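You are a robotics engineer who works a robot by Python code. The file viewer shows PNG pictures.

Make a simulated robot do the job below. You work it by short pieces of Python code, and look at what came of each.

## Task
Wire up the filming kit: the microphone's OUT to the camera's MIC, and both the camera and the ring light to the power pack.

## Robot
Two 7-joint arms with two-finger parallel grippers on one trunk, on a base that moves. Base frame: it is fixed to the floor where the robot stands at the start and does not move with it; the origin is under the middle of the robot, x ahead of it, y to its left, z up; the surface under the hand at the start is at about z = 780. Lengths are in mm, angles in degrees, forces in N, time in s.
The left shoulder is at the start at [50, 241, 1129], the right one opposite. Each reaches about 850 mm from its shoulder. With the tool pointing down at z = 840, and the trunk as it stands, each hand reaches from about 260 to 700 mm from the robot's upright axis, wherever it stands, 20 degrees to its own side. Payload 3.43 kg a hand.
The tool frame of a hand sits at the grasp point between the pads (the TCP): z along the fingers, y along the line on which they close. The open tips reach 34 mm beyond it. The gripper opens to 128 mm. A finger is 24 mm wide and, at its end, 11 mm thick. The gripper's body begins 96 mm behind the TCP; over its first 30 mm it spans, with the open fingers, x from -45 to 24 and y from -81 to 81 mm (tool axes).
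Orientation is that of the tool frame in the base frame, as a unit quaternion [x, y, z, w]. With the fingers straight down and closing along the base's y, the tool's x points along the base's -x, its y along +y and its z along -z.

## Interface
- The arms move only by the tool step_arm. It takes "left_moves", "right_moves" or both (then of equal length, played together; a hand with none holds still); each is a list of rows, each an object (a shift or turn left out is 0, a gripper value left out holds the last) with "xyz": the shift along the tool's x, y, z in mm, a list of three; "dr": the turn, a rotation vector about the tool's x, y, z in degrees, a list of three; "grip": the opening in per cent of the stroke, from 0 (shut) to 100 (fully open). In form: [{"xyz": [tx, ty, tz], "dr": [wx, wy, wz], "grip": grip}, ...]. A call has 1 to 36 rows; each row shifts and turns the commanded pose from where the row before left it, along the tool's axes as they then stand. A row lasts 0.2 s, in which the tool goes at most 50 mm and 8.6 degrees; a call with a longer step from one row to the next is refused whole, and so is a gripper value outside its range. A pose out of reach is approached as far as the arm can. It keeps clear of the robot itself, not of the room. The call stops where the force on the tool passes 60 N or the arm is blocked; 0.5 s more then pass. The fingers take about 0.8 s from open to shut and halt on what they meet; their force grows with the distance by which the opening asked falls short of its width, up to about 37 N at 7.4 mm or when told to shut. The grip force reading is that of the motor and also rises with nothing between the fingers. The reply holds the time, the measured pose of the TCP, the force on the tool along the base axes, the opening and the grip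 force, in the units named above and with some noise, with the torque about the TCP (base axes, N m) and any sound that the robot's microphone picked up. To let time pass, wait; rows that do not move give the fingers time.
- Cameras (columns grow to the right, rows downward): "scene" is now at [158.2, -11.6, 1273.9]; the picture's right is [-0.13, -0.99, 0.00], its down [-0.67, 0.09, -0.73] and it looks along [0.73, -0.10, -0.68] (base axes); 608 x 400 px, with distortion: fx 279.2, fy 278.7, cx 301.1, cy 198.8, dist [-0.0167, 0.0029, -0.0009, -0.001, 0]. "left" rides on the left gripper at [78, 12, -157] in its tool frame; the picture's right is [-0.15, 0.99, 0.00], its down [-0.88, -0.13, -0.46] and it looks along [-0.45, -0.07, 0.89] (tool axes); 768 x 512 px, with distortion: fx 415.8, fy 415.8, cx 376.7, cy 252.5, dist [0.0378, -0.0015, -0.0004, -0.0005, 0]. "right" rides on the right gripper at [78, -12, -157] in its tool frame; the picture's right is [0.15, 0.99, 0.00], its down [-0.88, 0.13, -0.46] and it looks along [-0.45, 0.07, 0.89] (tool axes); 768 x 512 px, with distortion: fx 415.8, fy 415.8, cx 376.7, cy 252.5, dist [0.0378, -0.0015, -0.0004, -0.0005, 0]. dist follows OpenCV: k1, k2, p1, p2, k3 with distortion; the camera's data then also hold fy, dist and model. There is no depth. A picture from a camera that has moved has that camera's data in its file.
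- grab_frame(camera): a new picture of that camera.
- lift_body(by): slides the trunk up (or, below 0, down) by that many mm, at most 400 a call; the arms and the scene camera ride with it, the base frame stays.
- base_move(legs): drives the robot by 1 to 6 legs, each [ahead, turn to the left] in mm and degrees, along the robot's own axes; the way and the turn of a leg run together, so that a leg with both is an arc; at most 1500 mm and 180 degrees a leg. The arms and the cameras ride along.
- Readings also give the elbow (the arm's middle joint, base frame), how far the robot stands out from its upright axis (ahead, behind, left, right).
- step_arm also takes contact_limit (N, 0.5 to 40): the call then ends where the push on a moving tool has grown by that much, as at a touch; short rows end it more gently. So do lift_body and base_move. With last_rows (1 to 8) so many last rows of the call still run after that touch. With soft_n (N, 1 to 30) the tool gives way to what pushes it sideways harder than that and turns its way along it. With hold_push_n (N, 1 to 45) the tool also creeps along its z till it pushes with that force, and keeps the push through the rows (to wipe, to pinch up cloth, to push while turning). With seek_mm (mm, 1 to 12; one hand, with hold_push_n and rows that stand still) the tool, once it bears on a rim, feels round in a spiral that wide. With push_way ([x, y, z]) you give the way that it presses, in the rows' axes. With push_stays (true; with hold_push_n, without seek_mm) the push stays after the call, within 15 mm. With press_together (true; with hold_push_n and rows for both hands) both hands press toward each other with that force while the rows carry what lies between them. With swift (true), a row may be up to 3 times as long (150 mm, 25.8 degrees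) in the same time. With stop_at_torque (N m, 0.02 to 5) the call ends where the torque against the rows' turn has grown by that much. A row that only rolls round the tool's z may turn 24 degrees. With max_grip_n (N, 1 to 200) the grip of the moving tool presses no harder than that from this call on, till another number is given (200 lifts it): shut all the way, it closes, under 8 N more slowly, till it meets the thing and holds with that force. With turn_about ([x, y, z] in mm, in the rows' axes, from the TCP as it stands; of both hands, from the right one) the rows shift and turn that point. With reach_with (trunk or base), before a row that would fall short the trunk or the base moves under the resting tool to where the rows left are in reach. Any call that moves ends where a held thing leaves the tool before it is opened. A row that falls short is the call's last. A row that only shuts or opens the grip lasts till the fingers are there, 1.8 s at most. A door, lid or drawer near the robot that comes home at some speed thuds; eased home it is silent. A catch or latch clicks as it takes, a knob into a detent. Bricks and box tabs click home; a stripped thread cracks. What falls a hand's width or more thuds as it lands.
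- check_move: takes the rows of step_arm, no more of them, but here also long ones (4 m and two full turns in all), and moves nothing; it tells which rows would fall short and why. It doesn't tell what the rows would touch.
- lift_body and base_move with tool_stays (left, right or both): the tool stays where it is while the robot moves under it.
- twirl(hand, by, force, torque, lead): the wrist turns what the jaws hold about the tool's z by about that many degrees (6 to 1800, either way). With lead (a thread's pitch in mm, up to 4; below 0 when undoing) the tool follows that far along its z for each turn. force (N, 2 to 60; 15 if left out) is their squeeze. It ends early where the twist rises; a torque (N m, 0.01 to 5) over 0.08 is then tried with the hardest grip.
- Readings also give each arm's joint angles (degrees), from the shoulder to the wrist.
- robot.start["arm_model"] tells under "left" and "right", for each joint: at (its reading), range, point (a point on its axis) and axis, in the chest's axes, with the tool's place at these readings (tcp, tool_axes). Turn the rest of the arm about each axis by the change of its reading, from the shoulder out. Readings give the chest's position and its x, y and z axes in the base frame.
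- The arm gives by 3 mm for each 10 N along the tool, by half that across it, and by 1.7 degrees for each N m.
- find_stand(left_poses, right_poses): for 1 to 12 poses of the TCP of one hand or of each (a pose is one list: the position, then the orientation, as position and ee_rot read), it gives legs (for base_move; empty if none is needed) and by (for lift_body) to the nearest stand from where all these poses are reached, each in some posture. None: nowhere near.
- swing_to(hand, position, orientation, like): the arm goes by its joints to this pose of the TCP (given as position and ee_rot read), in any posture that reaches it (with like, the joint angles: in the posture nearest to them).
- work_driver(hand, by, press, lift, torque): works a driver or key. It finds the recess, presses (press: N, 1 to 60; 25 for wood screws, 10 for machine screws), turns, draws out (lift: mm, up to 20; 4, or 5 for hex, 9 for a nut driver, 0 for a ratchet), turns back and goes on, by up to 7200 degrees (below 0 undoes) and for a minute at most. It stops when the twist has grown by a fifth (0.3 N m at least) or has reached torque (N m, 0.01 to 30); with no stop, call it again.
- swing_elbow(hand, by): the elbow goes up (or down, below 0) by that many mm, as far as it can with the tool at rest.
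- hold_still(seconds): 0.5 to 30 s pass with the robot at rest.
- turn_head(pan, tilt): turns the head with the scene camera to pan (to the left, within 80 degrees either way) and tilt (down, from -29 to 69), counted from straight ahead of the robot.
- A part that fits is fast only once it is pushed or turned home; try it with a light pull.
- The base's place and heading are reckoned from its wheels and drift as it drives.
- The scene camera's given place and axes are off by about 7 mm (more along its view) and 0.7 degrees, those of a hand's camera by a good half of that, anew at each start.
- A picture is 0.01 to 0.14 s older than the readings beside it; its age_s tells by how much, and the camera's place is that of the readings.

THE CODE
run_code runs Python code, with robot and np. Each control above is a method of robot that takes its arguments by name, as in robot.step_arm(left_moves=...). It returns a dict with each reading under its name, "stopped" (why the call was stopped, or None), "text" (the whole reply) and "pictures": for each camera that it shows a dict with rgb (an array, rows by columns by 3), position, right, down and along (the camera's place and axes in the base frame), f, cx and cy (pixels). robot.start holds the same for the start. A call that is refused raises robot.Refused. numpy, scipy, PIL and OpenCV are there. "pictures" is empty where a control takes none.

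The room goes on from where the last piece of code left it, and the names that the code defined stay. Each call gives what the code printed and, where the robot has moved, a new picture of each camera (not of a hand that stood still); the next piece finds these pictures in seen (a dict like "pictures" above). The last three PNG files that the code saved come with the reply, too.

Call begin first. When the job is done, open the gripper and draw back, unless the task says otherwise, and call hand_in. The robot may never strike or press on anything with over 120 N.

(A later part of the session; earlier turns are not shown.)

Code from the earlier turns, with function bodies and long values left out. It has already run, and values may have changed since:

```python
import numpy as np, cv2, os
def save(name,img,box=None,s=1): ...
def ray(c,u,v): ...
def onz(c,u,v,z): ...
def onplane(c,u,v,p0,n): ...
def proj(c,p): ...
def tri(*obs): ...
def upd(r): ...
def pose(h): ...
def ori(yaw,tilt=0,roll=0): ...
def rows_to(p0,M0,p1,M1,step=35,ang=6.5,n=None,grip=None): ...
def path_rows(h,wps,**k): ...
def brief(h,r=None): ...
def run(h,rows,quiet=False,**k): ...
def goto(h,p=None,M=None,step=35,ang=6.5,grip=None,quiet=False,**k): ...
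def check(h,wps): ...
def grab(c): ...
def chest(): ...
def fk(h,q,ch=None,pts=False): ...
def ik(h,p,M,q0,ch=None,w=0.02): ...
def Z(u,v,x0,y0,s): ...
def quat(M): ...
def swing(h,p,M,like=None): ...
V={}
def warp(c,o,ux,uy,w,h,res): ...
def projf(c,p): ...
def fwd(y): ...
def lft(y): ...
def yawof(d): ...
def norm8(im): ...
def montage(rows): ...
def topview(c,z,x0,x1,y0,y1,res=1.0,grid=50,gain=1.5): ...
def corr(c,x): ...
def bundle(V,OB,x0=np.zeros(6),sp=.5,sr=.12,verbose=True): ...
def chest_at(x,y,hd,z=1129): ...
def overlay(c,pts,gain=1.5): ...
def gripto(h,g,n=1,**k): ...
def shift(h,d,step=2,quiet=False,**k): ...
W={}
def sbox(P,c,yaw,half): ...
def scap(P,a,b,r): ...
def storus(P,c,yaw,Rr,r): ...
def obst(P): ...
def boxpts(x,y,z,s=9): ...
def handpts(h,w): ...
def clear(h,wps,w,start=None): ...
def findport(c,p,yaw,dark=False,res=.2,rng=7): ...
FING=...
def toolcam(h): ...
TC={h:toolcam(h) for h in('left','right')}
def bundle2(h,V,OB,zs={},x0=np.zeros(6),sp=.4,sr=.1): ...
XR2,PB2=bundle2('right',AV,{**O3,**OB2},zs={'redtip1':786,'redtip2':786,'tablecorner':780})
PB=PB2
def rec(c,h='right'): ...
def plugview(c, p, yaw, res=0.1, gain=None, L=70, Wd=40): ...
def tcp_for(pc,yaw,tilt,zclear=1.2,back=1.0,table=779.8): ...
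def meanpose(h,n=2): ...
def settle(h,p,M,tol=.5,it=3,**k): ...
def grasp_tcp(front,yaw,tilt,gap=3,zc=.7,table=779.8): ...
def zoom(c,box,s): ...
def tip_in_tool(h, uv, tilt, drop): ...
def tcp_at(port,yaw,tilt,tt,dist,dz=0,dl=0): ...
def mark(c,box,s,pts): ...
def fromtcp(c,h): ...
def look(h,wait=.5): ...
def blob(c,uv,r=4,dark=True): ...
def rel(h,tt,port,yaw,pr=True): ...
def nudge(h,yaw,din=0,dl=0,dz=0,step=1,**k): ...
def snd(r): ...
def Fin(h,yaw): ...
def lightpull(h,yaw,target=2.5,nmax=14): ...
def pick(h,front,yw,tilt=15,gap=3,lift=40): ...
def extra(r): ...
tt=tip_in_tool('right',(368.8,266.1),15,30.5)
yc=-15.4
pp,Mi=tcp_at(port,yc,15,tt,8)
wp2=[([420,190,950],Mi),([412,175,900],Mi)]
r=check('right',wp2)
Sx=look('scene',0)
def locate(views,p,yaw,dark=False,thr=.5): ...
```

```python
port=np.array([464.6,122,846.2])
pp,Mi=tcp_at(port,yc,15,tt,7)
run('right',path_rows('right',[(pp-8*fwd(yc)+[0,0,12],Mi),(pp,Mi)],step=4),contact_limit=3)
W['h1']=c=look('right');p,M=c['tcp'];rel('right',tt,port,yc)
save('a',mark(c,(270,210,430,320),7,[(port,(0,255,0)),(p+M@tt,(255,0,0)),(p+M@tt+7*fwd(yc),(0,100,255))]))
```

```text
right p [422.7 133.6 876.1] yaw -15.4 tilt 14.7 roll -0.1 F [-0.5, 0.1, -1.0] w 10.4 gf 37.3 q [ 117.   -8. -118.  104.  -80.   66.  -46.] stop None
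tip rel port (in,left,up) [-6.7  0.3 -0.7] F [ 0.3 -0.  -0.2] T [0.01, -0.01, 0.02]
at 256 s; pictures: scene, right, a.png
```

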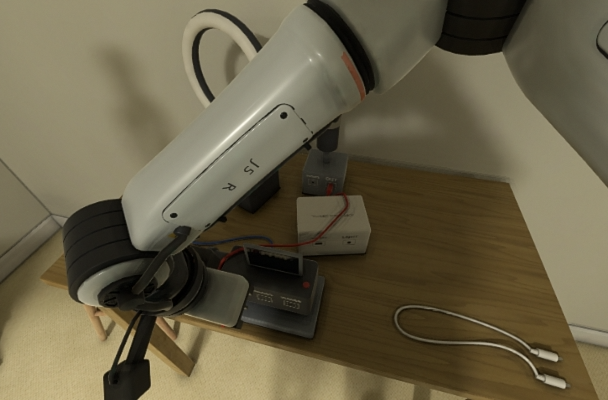

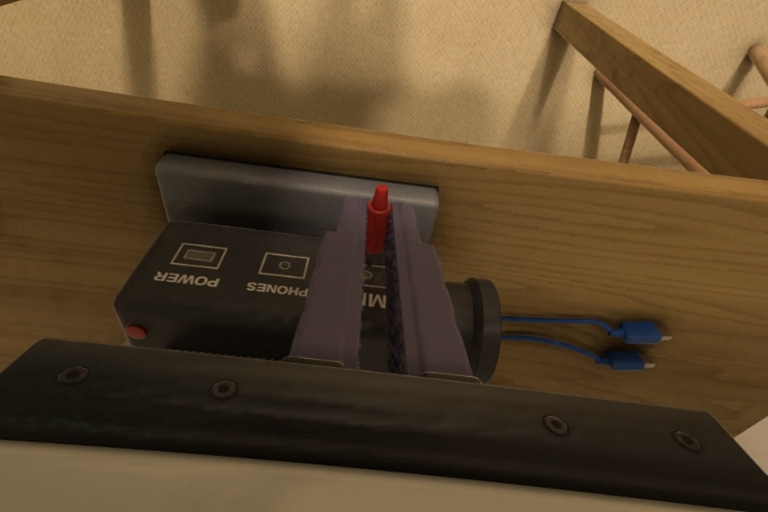

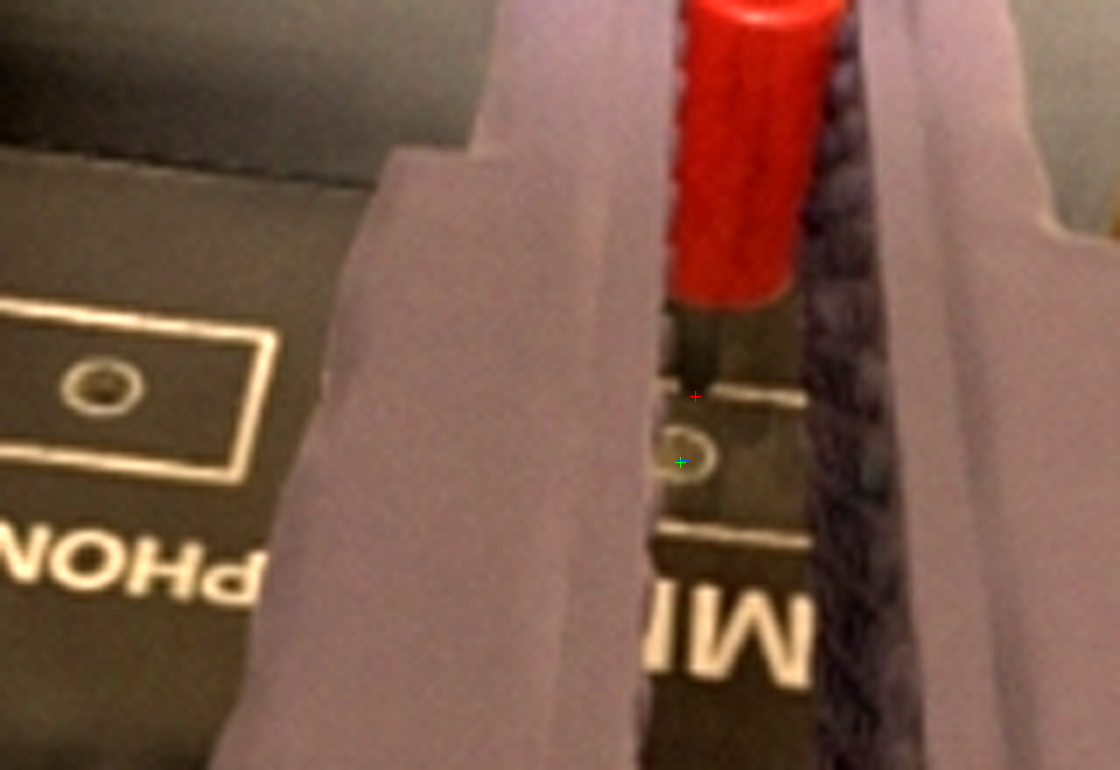

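```python
nudge('right',yc,0,-.4,0)
r=nudge('right',yc,12,step=.6,contact_limit=4);print(r['stopped'])
W['h2']=c=look('right');p,M=c['tcp'];rel('right',tt,port,yc)
save('a',mark(c,(270,210,430,320),7,[(port,(0,255,0)),(p+M@tt,(255,0,0))]))
```

```text
None
tip rel port (in,left,up) [ 5.1 -0.4 -0.9] F [-1.4 -0.8  0.1] T [0.0, 0.09, -0.04]
at 261 s; pictures: scene, right, a.png
```

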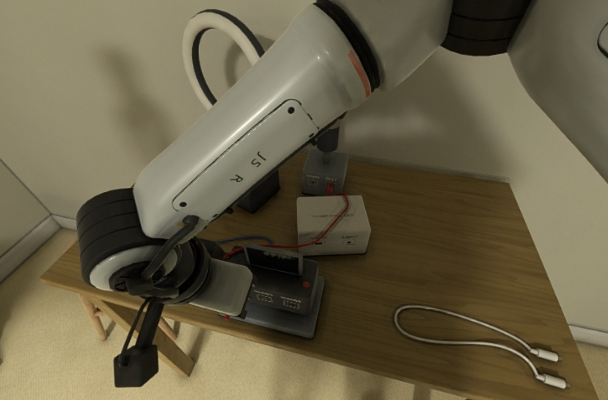

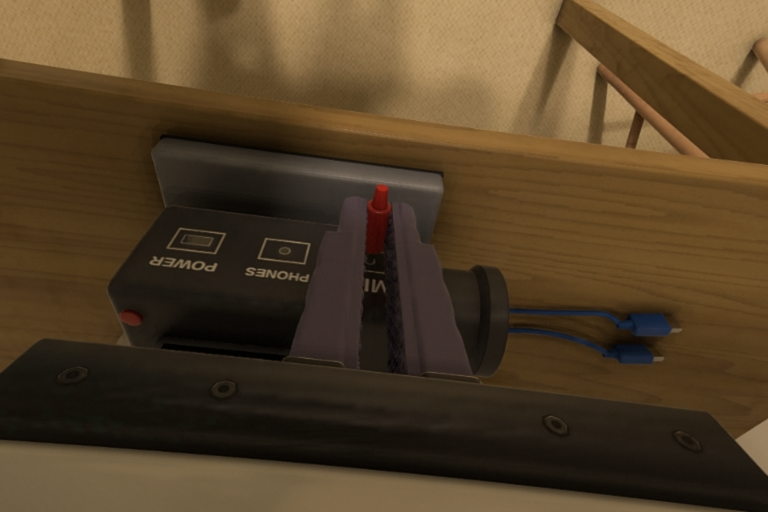

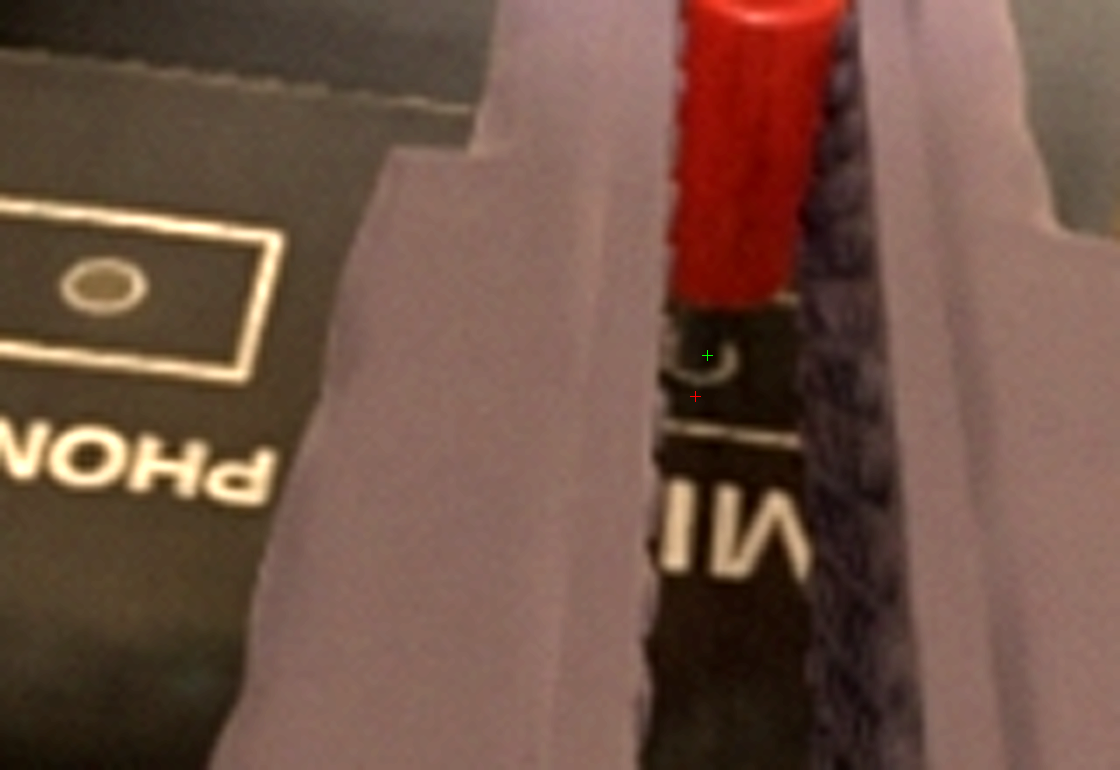

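```python
def pushhome(h,yaw,port,tt,maxd=16,fmax=18,stp=1.5,box=(350,235,400,290)):
    ims=[];d=0;snap=False
    while d<maxd:
        r=nudge(h,yaw,stp,step=.5);d+=stp;print(round(d,1),end=' ');rel(h,tt,port,yaw)
        snap='snap' in str(r.get('heard','')) or 'click' in str(r.get('heard',''))
        r2=upd(robot.hold_still(seconds=.5));snap=snap or 'snap' in str(r2.get('heard',''))
        c=look(h,0);ims.append(zoom(c,box,4))
        if snap or r['stopped'] or np.linalg.norm(r[h+'_contact_force'])>fmax: break
    if snap:
        r=nudge(h,yaw,1,step=.5);print('after snap',end=' ');rel(h,tt,port,yaw);c=look(h);ims.append(zoom(c,box,4))
    save('a',montage([ims[i:i+6] for i in range(0,len(ims),6)]))
    return snap,c
snap,W['h3']=pushhome('right',yc,port,tt,maxd=16.5);print(snap)
```

```text
1.5 tip rel port (in,left,up) [ 5.3 -1.5 -0.6] F [-4.   1.2  2.3] T [0.02, 0.02, -0.01]
3.0 tip rel port (in,left,up) [ 8.9 -1.2  0.4] F [-2.9  1.5  0. ] T [0.06, 0.06, 0.04]
4.5 tip rel port (in,left,up) [ 9.3 -0.4 -0.1] F [-3.6  0.   2.3] T [0.04, 0.06, 0.05]
6.0 tip rel port (in,left,up) [ 9.2 -0.2 -1.4] F [-5.4  0.6 -0.8] T [0.06, 0.16, 0.0]
7.5 tip rel port (in,left,up) [10.3  0.5 -2. ] F [-6.1  0.2  0.2] T [0.04, 0.23, -0.02]
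9.0 tip rel port (in,left,up) [10.6 -0.6 -1.7] F [-8.5 -0.6  0.4] T [0.1, 0.24, 0.0]
10.5 tip rel port (in,left,up) [11.  -0.6 -1.8] F [-9.4  0.4  0.3] T [0.07, 0.3, 0.04]
12.0 tip rel port (in,left,up) [12.9 -0.6 -1.5] F [-8.4 -0.4 -0.9] T [0.08, 0.24, 0.02]
after snap tip rel port (in,left,up) [14.4 -0.2 -1.7] F [-7.8 -1.7  1. ] T [0.03, 0.24, -0.01]
True
at 272 s; pictures: scene, right, a.png
```

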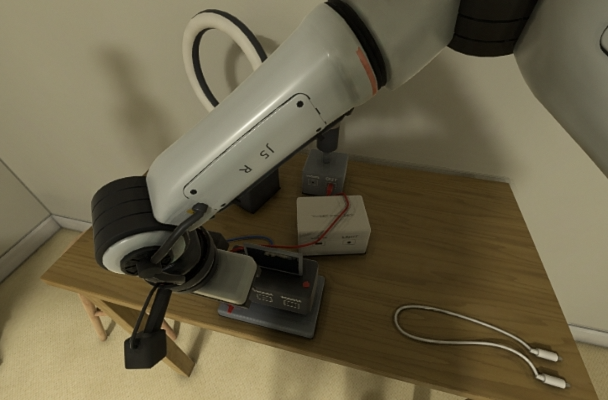

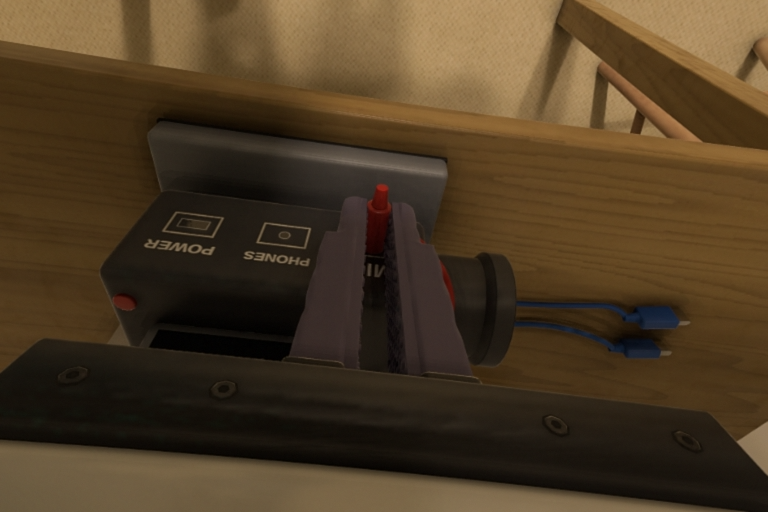

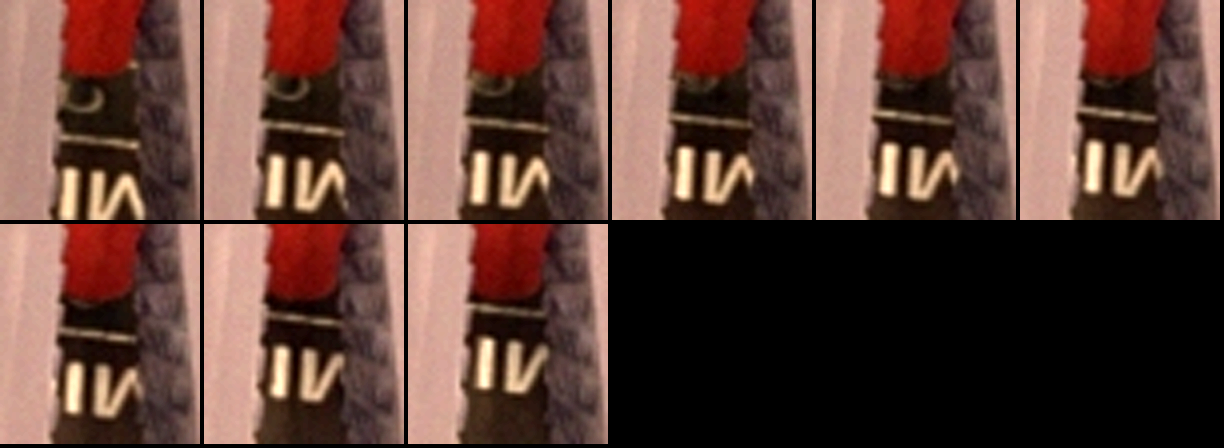

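```python
def finish(h,yaw,extra_mm=1.5,open_=22,box=(350,235,400,290)):
    r=nudge(h,yaw,extra_mm,step=.5);snd(r);print('seat force',Fin(h,yaw));a=look(h,0)
    lightpull(h,yaw,2.5,18);b=look(h,0)
    nudge(h,yaw,2.5,step=.5);print('rest',Fin(h,yaw))
    gripto(h,open_,1);c=look(h)
    save('a',montage([[zoom(k,box,7) for k in(a,b,c)]]))
finish('right',yc)
p,M=pose('right')
wp2=[(p-30*M[:,2],M),(p-30*M[:,2]+[-15,0,40],M),([410,40,960],ori(-15,15))]
clear('right',wp2,28)
run('right',path_rows('right',wp2[:2],step=5),contact_limit=3)
run('right',path_rows('right',wp2[2:],step=15))
W['h4']=look('right')
save('b',zoom(W['h4'],(400,130,640,330),4))
```

```text
seat force -10.666809993968343
pull forces [-8.7, -6.5, -7.0, -7.4, -5.0, -4.2, -4.7, -2.1, -1.1, -0.6, -0.4, 0.2, 2.5, 2.1, 2.9]
rest -0.4191235720483808
right p [444.3 124.9 876.3] yaw -15.3 tilt 14.7 roll -0.1 F [-0.5, -1.0, 0.5] w 28.3 gf 0.0 q [ 116.   -5. -119.  103.  -80.   66.  -49.] stop None
clear: [(5.5, 'fing', 'cam', 0)]
right p [422.8 128.2 945.7] yaw -15.3 tilt 14.7 roll 0.0 F [-0.9, -0.7, -0.3] w 28.3 gf 0.1 q [ 123.   -3. -111.  105.  -73.   72.  -51.] stop None
right p [410.3  41.  959. ] yaw -14.7 tilt 15.0 roll -0.2 F [0.0, 0.1, -1.2] w 28.3 gf 0.0 q [ 129.   11. -111.  124.  -74.   71.  -47.] stop None
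at 295 s; pictures: scene, right, a.png, b.png
```

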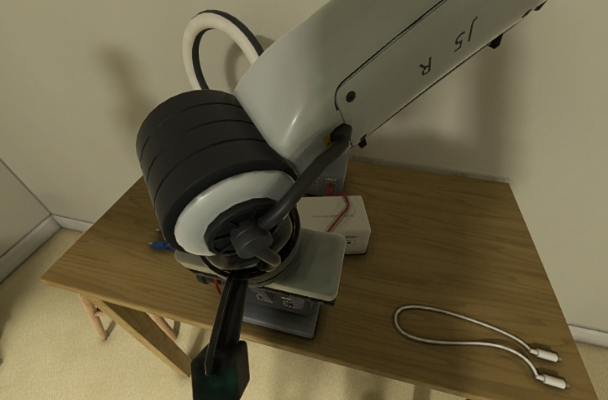

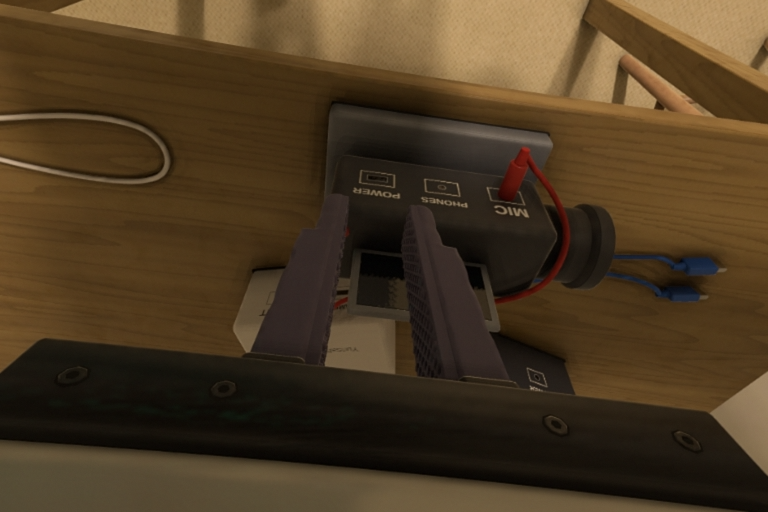

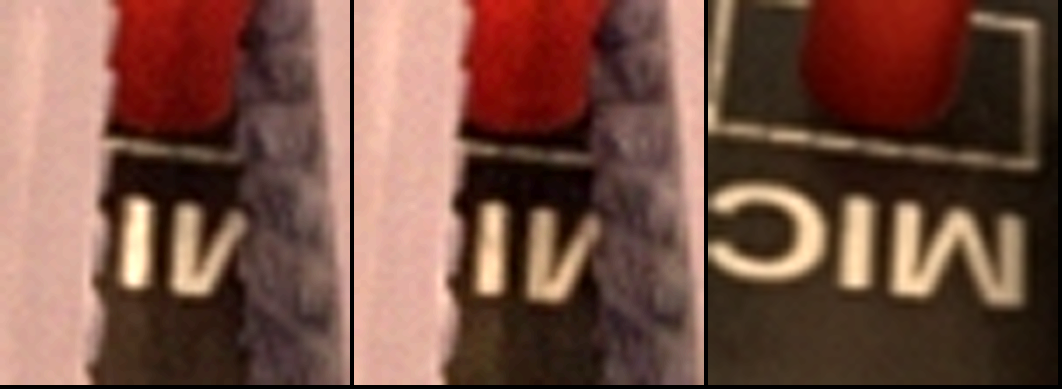

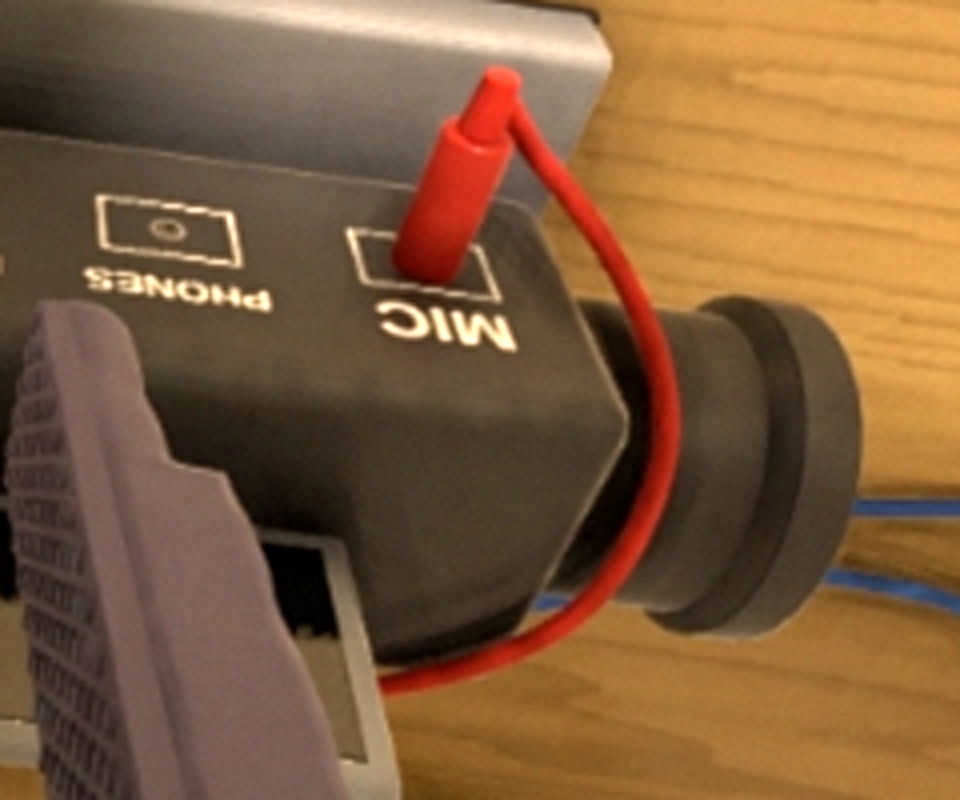

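```python
goto('right',[470,-150,1000],ori(-30,15),step=25)
r=upd(robot.base_move(legs=[[0,-15],[-55,0]]));extra(r);print(r['robot x, y, heading'],r['stopped']);brief('right');brief('left')
upd(robot.turn_head(pan=-5,tilt=45))
wps=[([390,-300,930],ori(-80,15)),([365,-335,860],ori(-108,15))]
clear('right',wps,28);check('right',wps)
run('right',path_rows('right',wps[:1],step=25));W['w0']=look('right')
run('right',path_rows('right',wps[1:],step=20));W['w1']=look('right')
save('a',zoom(W['w1'],(300,130,460,270),7))
```

```text
right p [ 468.6 -150.8 1000.9] yaw -30.0 tilt 14.8 roll 0.2 F [-0.4, -0.5, 0.3] w 28.3 gf 0.1 q [ 142.   53. -123.  137.  -76.   84.  -60.] stop None
[27.1, -1.1, -0.3] None
right p [ 358.4 -246.1 1001.6] yaw -45.3 tilt 15.0 roll 0.1 F [0.4, 0.4, -0.5] w 28.3 gf 0.0 q [ 142.   52. -123.  137.  -75.   84.  -60.] stop None
left p [ 397.3  488.7 1108.7] yaw 9.9 tilt -0.0 roll -0.1 F [0.1, 0.1, 0.0] w 127.9 gf 0.0 q [ 153.   76. -125.   92.  -76.  115. -156.] stop None
clear: []
every row is in reach
right p [ 390.3 -300.9  930.8] yaw -79.8 tilt 14.8 roll -0.1 F [0.7, 0.1, 0.6] w 28.3 gf 0.0 q [ 123.   58. -124.  128.  -88.   88.  -36.] stop None
right p [ 365.2 -333.6  859.3] yaw -108.5 tilt 15.1 roll 0.0 F [0.6, -0.4, -0.2] w 28.3 gf 0.0 q [ 109.   64. -123.  126.  -96.   87.  -12.] stop None
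at 304 s; pictures: scene, right, left, a.png
```

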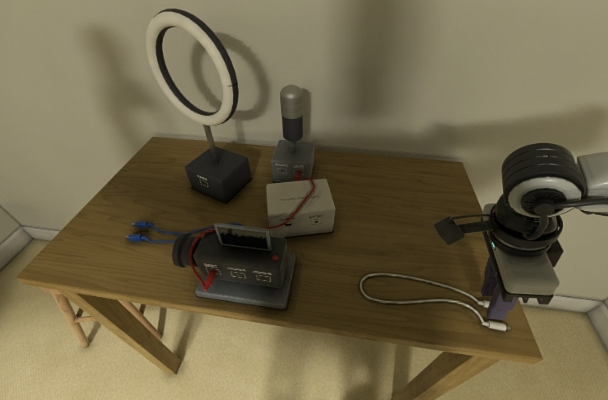

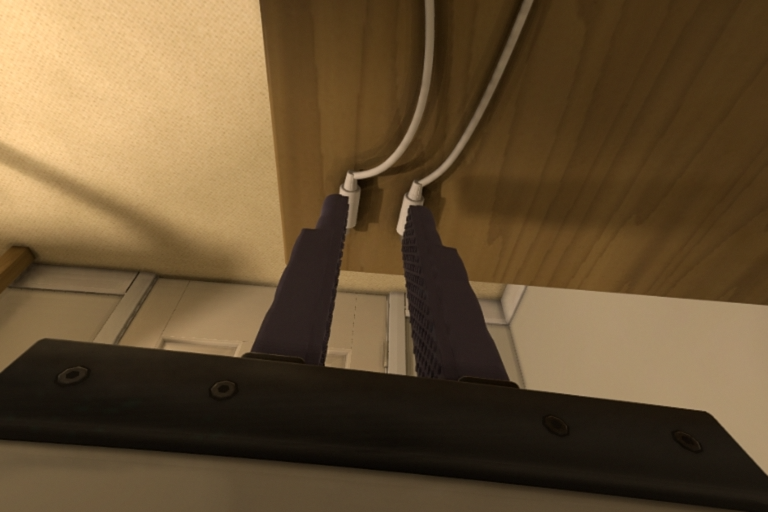

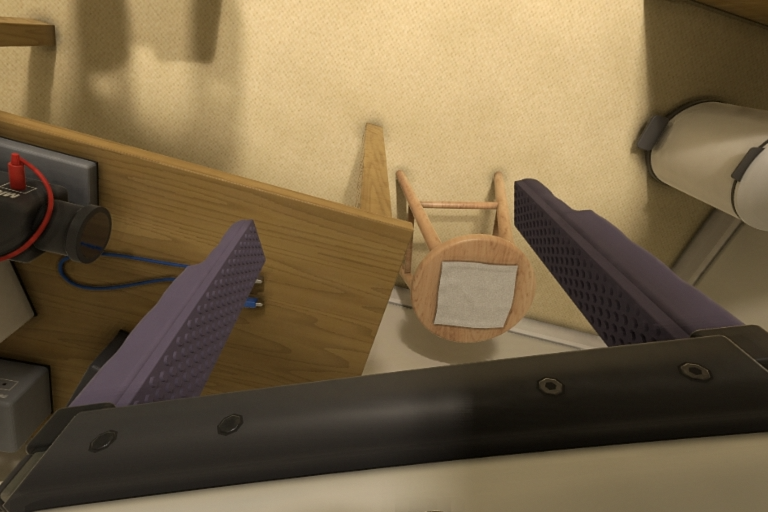

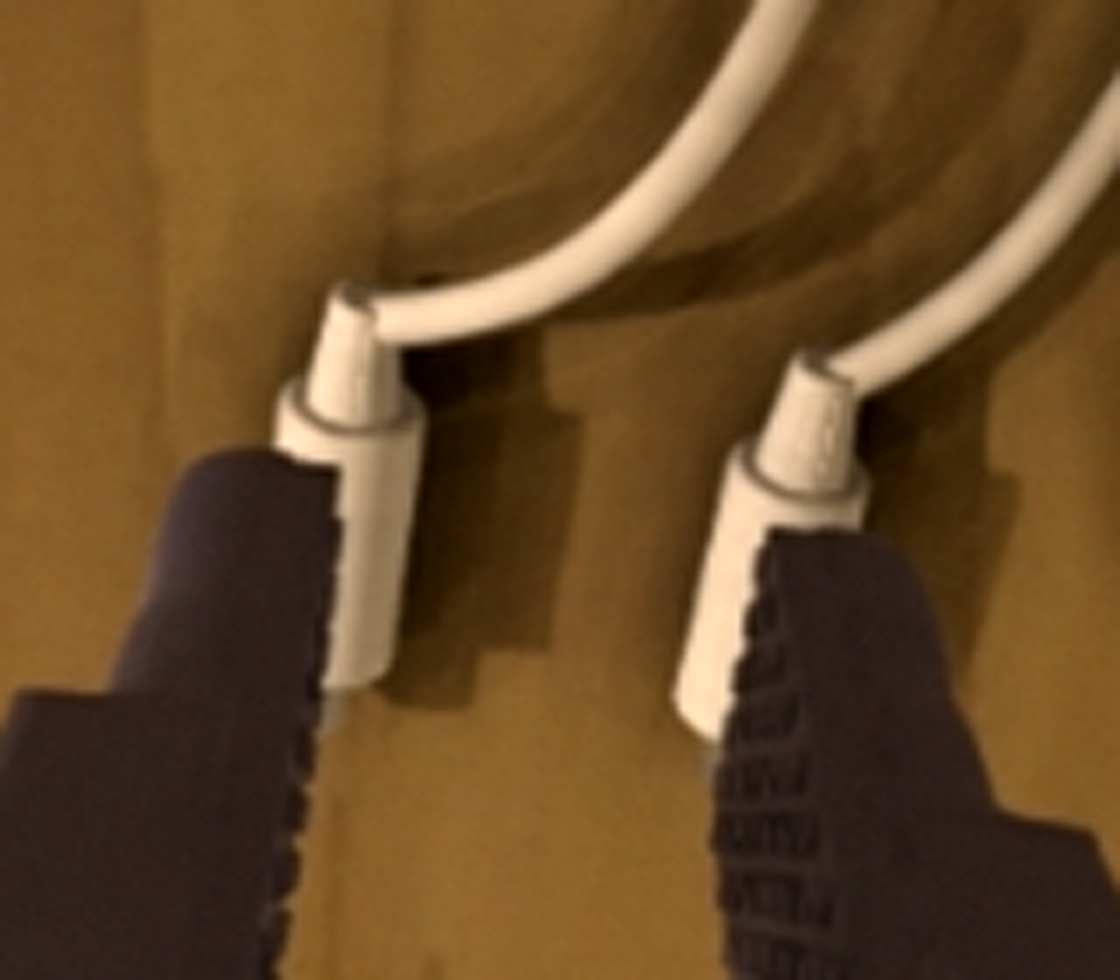

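```python
goto('right',[345,-385,850],ori(-108,0),step=15,grip=100);W['w2']=look('right')
wps=[([350,-375,900],ori(-60,0)),([350,-378,850],ori(-18,25))]
check('right',wps)
run('right',path_rows('right',wps,step=15));W['w3']=look('right')
def around(c,p,half=45,s=6):
    u,v=projf(c,np.array(p,float))[0];u=int(np.clip(u,half,768-half));v=int(np.clip(v,half,512-half));return zoom(c,(u-half,v-half,u+half,v+half),s)
save('a',montage([[around(W[k],[358,-368,787],60,5) for k in('w0','w2')],[around(W['w3'],[358,-368,787],60,5),around(corr(V['r0'],XR2),[358,-368,787],50,6)]]))
```

```text
right p [ 343.7 -387.6  850. ] yaw -107.8 tilt 0.0 roll 0.4 F [-0.2, -0.3, 0.5] w 128.0 gf 0.0 q [ 111.   90. -122.  127.  -97.   81.  -35.] stop None
right hand would fall short: row 4 (row 4: joint 4 at its end (1 is at the shoulder); short by 4.0 mm and 4.0 degrees; the last pose is in reach with the trunk moved by 50.0 mm; with reach_with the robot looks for a place from which the rows are in reach)
{'right hand out of reach, approached as far as the arm can': 'row 16 (row 16: joint 4 at its end (1 is at the shoulder); short by 5.0 mm and 5.0 degrees)'}
right p [ 351.9 -376.6  856.8] yaw -21.8 tilt 22.3 roll 0.7 F [-0.3, 0.4, -1.1] w 128.0 gf 0.2 q [ 102.   98. -118.  144. -126.   74. -106.] stop None
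at 310 s; pictures: scene, right, a.png
```

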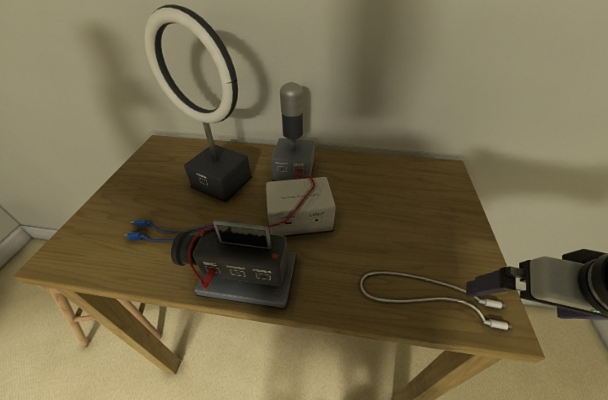

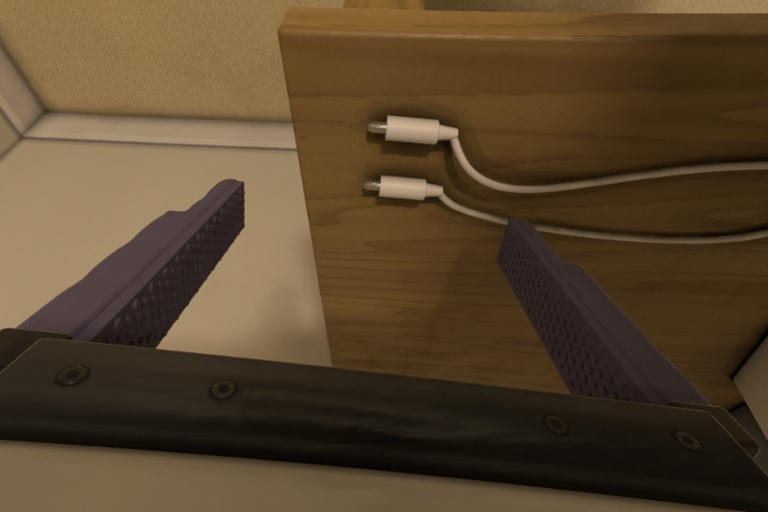

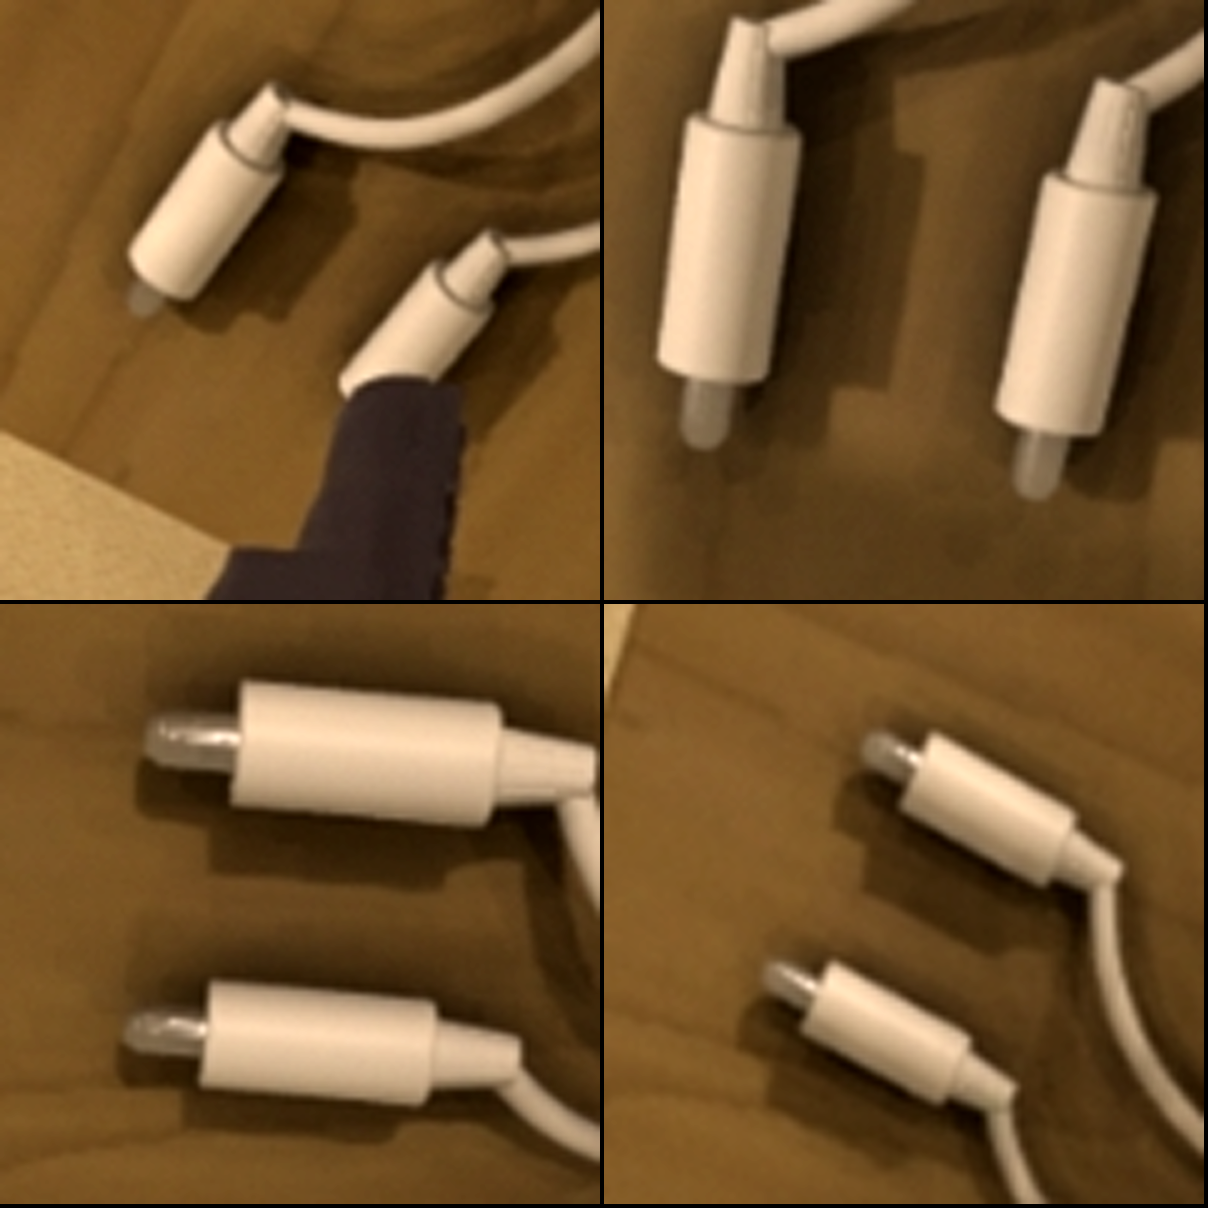

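```python
goto('right',[400,-370,960],ori(-40,10),step=20)
wps=[([520,400,980],ori(40,10)),([600,330,870],ori(81,10))]
clear('left',wps,128);check('left',wps)
run('left',path_rows('left',wps[:1],step=25));B={};B['b0']=look('left')
run('left',path_rows('left',wps[1:],step=20));B['b1']=look('left')
wps=[([590,335,880],ori(30,15)),([600,325,850],ori(10,30))]
clear('left',wps,128);check('left',wps)
run('left',path_rows('left',wps,step=20));B['b2']=look('left')
save('a',montage([[around(B[k],[622,322,787],60,5) for k in('b0','b1')],[around(B['b2'],[622,322,787],60,5)]]))
```

```text
right p [ 400.1 -369.2  958.3] yaw -40.3 tilt 10.2 roll 0.2 F [-0.2, -0.6, -0.1] w 128.0 gf 0.3 q [ 118.   80. -109.  126.  -92.   93.  -95.] stop None
clear: []
every row is in reach
left p [521.9 401.2 979.1] yaw 40.3 tilt 9.9 roll -0.1 F [0.1, 0.8, 0.5] w 127.9 gf 0.0 q [ 126.   61. -125.   96.  -83.   83. -110.] stop None
left p [598.6 329.5 871.6] yaw 81.1 tilt 10.2 roll 0.2 F [0.1, 0.2, 1.5] w 127.9 gf 0.0 q [ 105.   36. -124.   72.  -80.   75.  -67.] stop None
clear: [(34.6, 'fing', 'table', 1)]
every row is in reach
left p [599.9 325.  854.1] yaw 10.0 tilt 30.4 roll 0.0 F [-0.3, 0.6, -0.5] w 127.9 gf 0.1 q [ 104.   54. -123.  101. -117.   53. -110.] stop None
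at 320 s; pictures: scene, right, left, a.png
```

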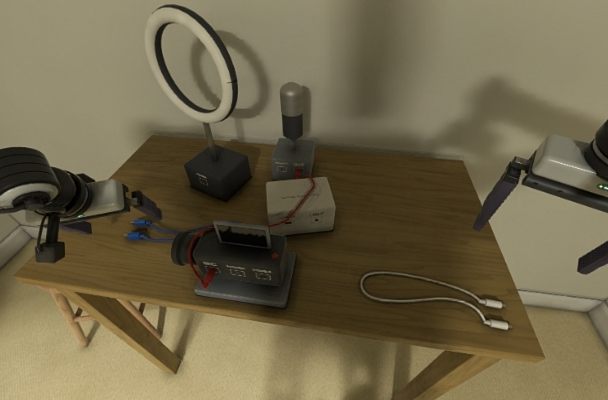

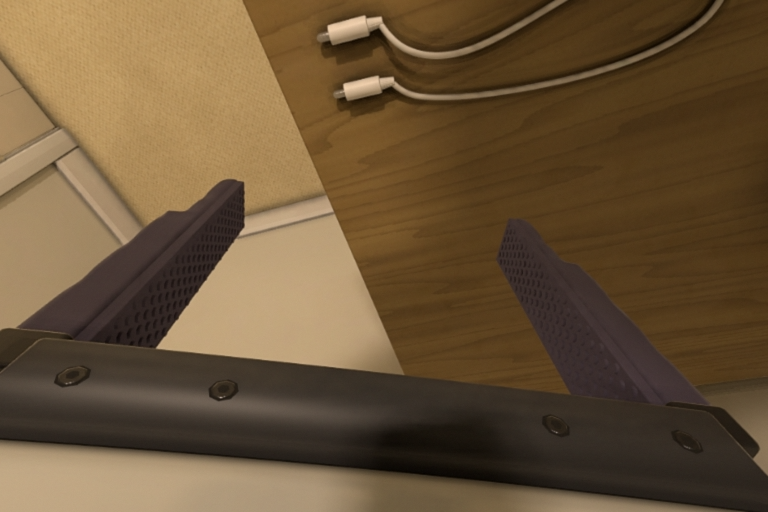

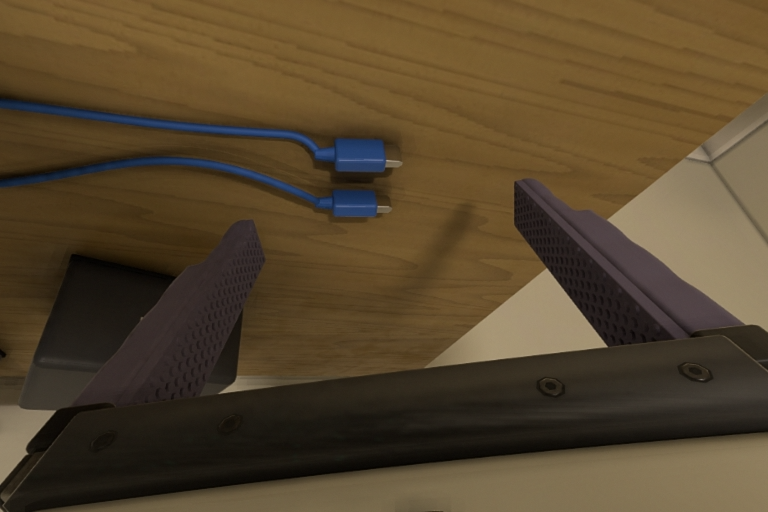

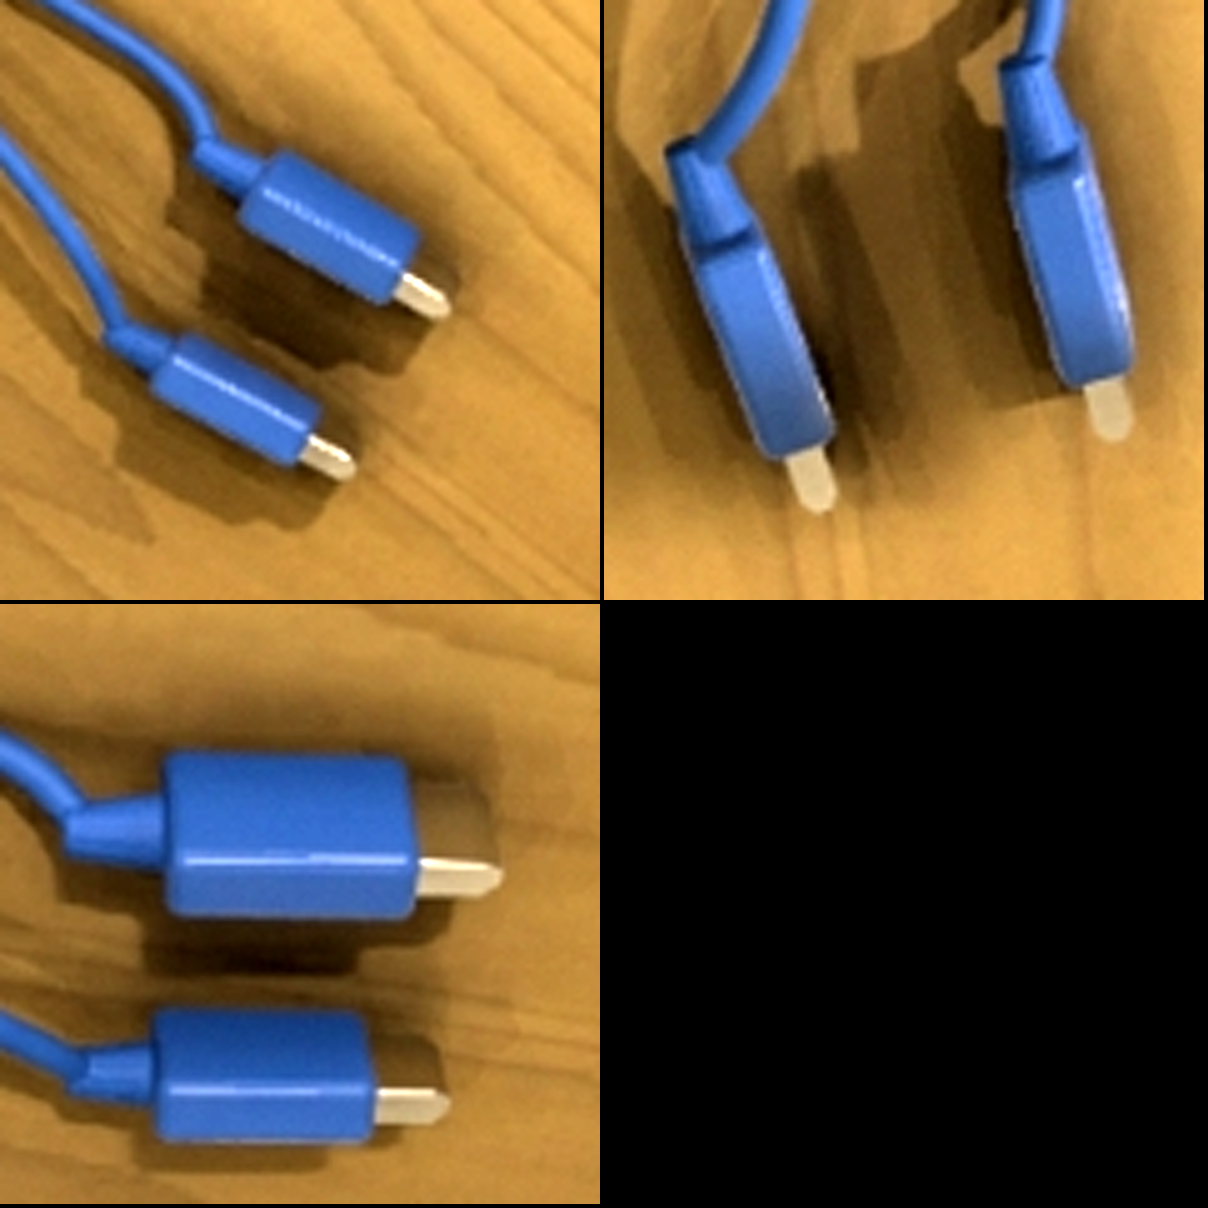

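```python
TC['left'].update(position=np.array([78,12,-157.]),right=np.array([-.1466,.9892,0]),down=np.array([-.8804,-.1304,-.4561]),along=np.array([-.4511,-.0669,.8899]))
tc=corr(TC['left'],np.zeros(6))
for t in [(12,64,34),(-12,64,34),(12,-64,34),(-12,-64,34)]: print(t,projf(tc,np.array(t,float))[0])
c=B['b2']
save('a',montage([[zoom(c,(225,210,285,280),8),zoom(c,(495,170,555,240),8)]]))
# views of the camera's ports and of the ring light's port for the left camera
wps=[([600,300,900],ori(0,20)),([640,240,900],ori(-15,20))]
clear('left',wps,128);check('left',wps)
```

```text
(12, 64, 34) [506.8 176.3]
(-12, 64, 34) [506.9 222.9]
(12, -64, 34) [243.1 213.5]
(-12, -64, 34) [256.8 256.4]
clear: []
every row is in reach
at 320 s; pictures: scene, a.png
```

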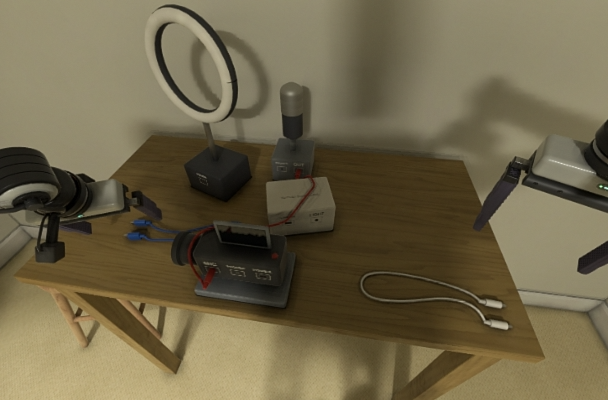

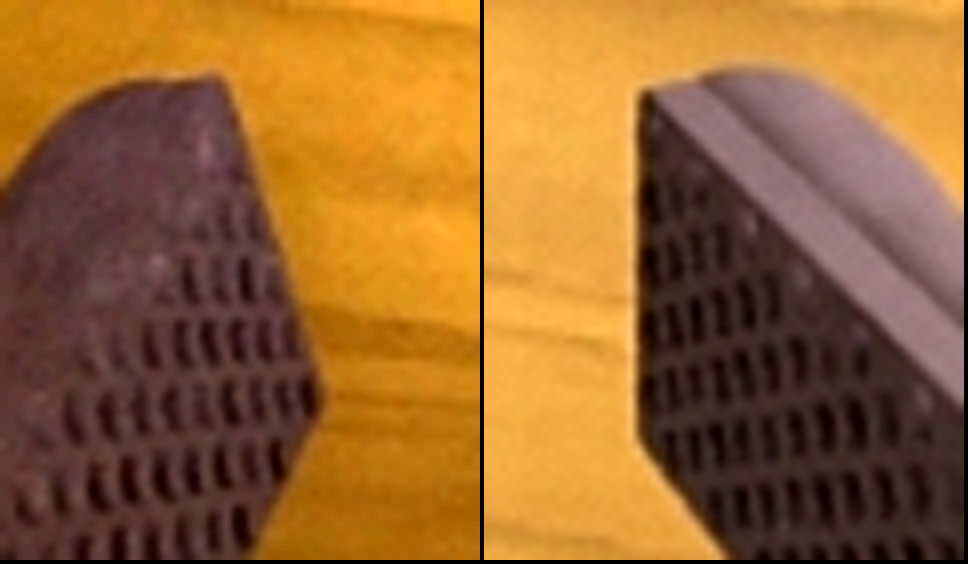

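```python
FING['left']=[((12,-64,34),(252.7,218.8)),((-12,-64,34),(265.3,260.8)),((12,64,34),(513.9,180.9)),((-12,64,34),(513.7,225.5))]
seq=[('l1',[([600,300,900],ori(0,20)),([660,215,890],ori(-15,25))]),
('l2',[([620,180,960],ori(5,15))]),
('l3',[([560,60,1010],ori(0,10)),([550,-20,990],ori(0,10))]),
('l4',[([535,-70,930],ori(10,15))]),
('l5',[([500,-70,1010],ori(0,15)),([400,30,1000],ori(-15,20))]),
('l6',[([400,130,990],ori(-35,10))])]
allw=[w for k,ws in seq for w in ws]
clear('left',allw,128);check('left',allw)
```

```text
clear: [(15.1, 'fing', 'cam', 5), (35.2, 'fing', 'ringbase', 1)]
every row is in reach
at 320 s; pictures: scene
```

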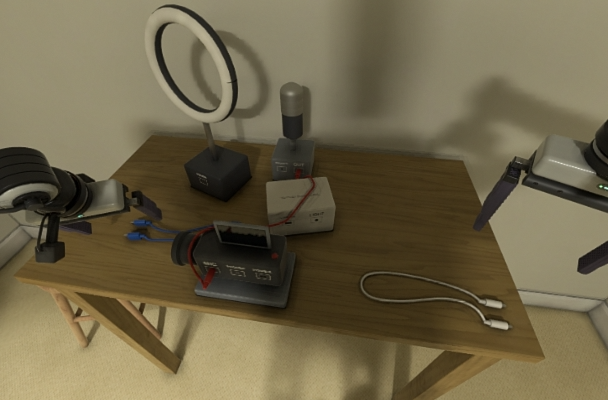

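```python
seq[3]=('l4',[([548,-80,945],ori(10,15))])
seq[4]=('l5',[([520,-80,1020],ori(0,15)),([400,30,1010],ori(-15,20))])
clear('left',[w for k,ws in seq for w in ws],128)
for k,ws in seq:
    r=run('left',path_rows('left',ws,step=20))
    if r['stopped']: break
    B[k]=look('left')
save('a',montage([[B['l1']['rgb'][:400],B['l2']['rgb'][:400]],[B['l3']['rgb'][:400],B['l4']['rgb'][:400]]]));save('b',B['l5'])
```

```text
clear: [(35.2, 'fing', 'ringbase', 1), (36.4, 'fing', 'cam', 5)]
left p [659.5 214.6 885.6] yaw -15.2 tilt 25.0 roll 0.1 F [-0.4, -0.7, 0.1] w 127.9 gf 0.0 q [ 101.   38. -114.   82.  -92.   53. -148.] stop None
left p [621.9 180.2 961.6] yaw 5.3 tilt 15.1 roll -0.0 F [0.1, -0.4, 0.8] w 127.9 gf 0.1 q [ 111.   30. -113.   81.  -82.   72. -125.] stop None
left p [546.8 -20.3 989.4] yaw 0.0 tilt 9.8 roll 0.2 F [-0.1, 0.3, -1.0] w 127.9 gf 0.1 q [ 112.    4. -106.   75.  -74.   79. -113.] stop None
left p [548.7 -78.7 944.9] yaw 9.7 tilt 14.8 roll 0.1 F [0.2, 0.4, 0.8] w 127.9 gf 0.0 q [ 109.   -8. -110.   68.  -79.   75.  -97.] stop None
left p [ 402.2   29.1 1010.8] yaw -14.7 tilt 20.4 roll -0.2 F [0.9, 0.9, 0.3] w 127.9 gf 0.2 q [ 125.   23. -103.  124.  -83.   71.  -95.] stop None
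left p [400.3 130.9 988.6] yaw -35.3 tilt 10.5 roll -0.0 F [-0.4, -0.6, 0.5] w 127.9 gf 0.1 q [ 121.   44. -106.  126.  -76.   75. -136.] stop None
at 336 s; pictures: scene, left, a.png, b.png
```

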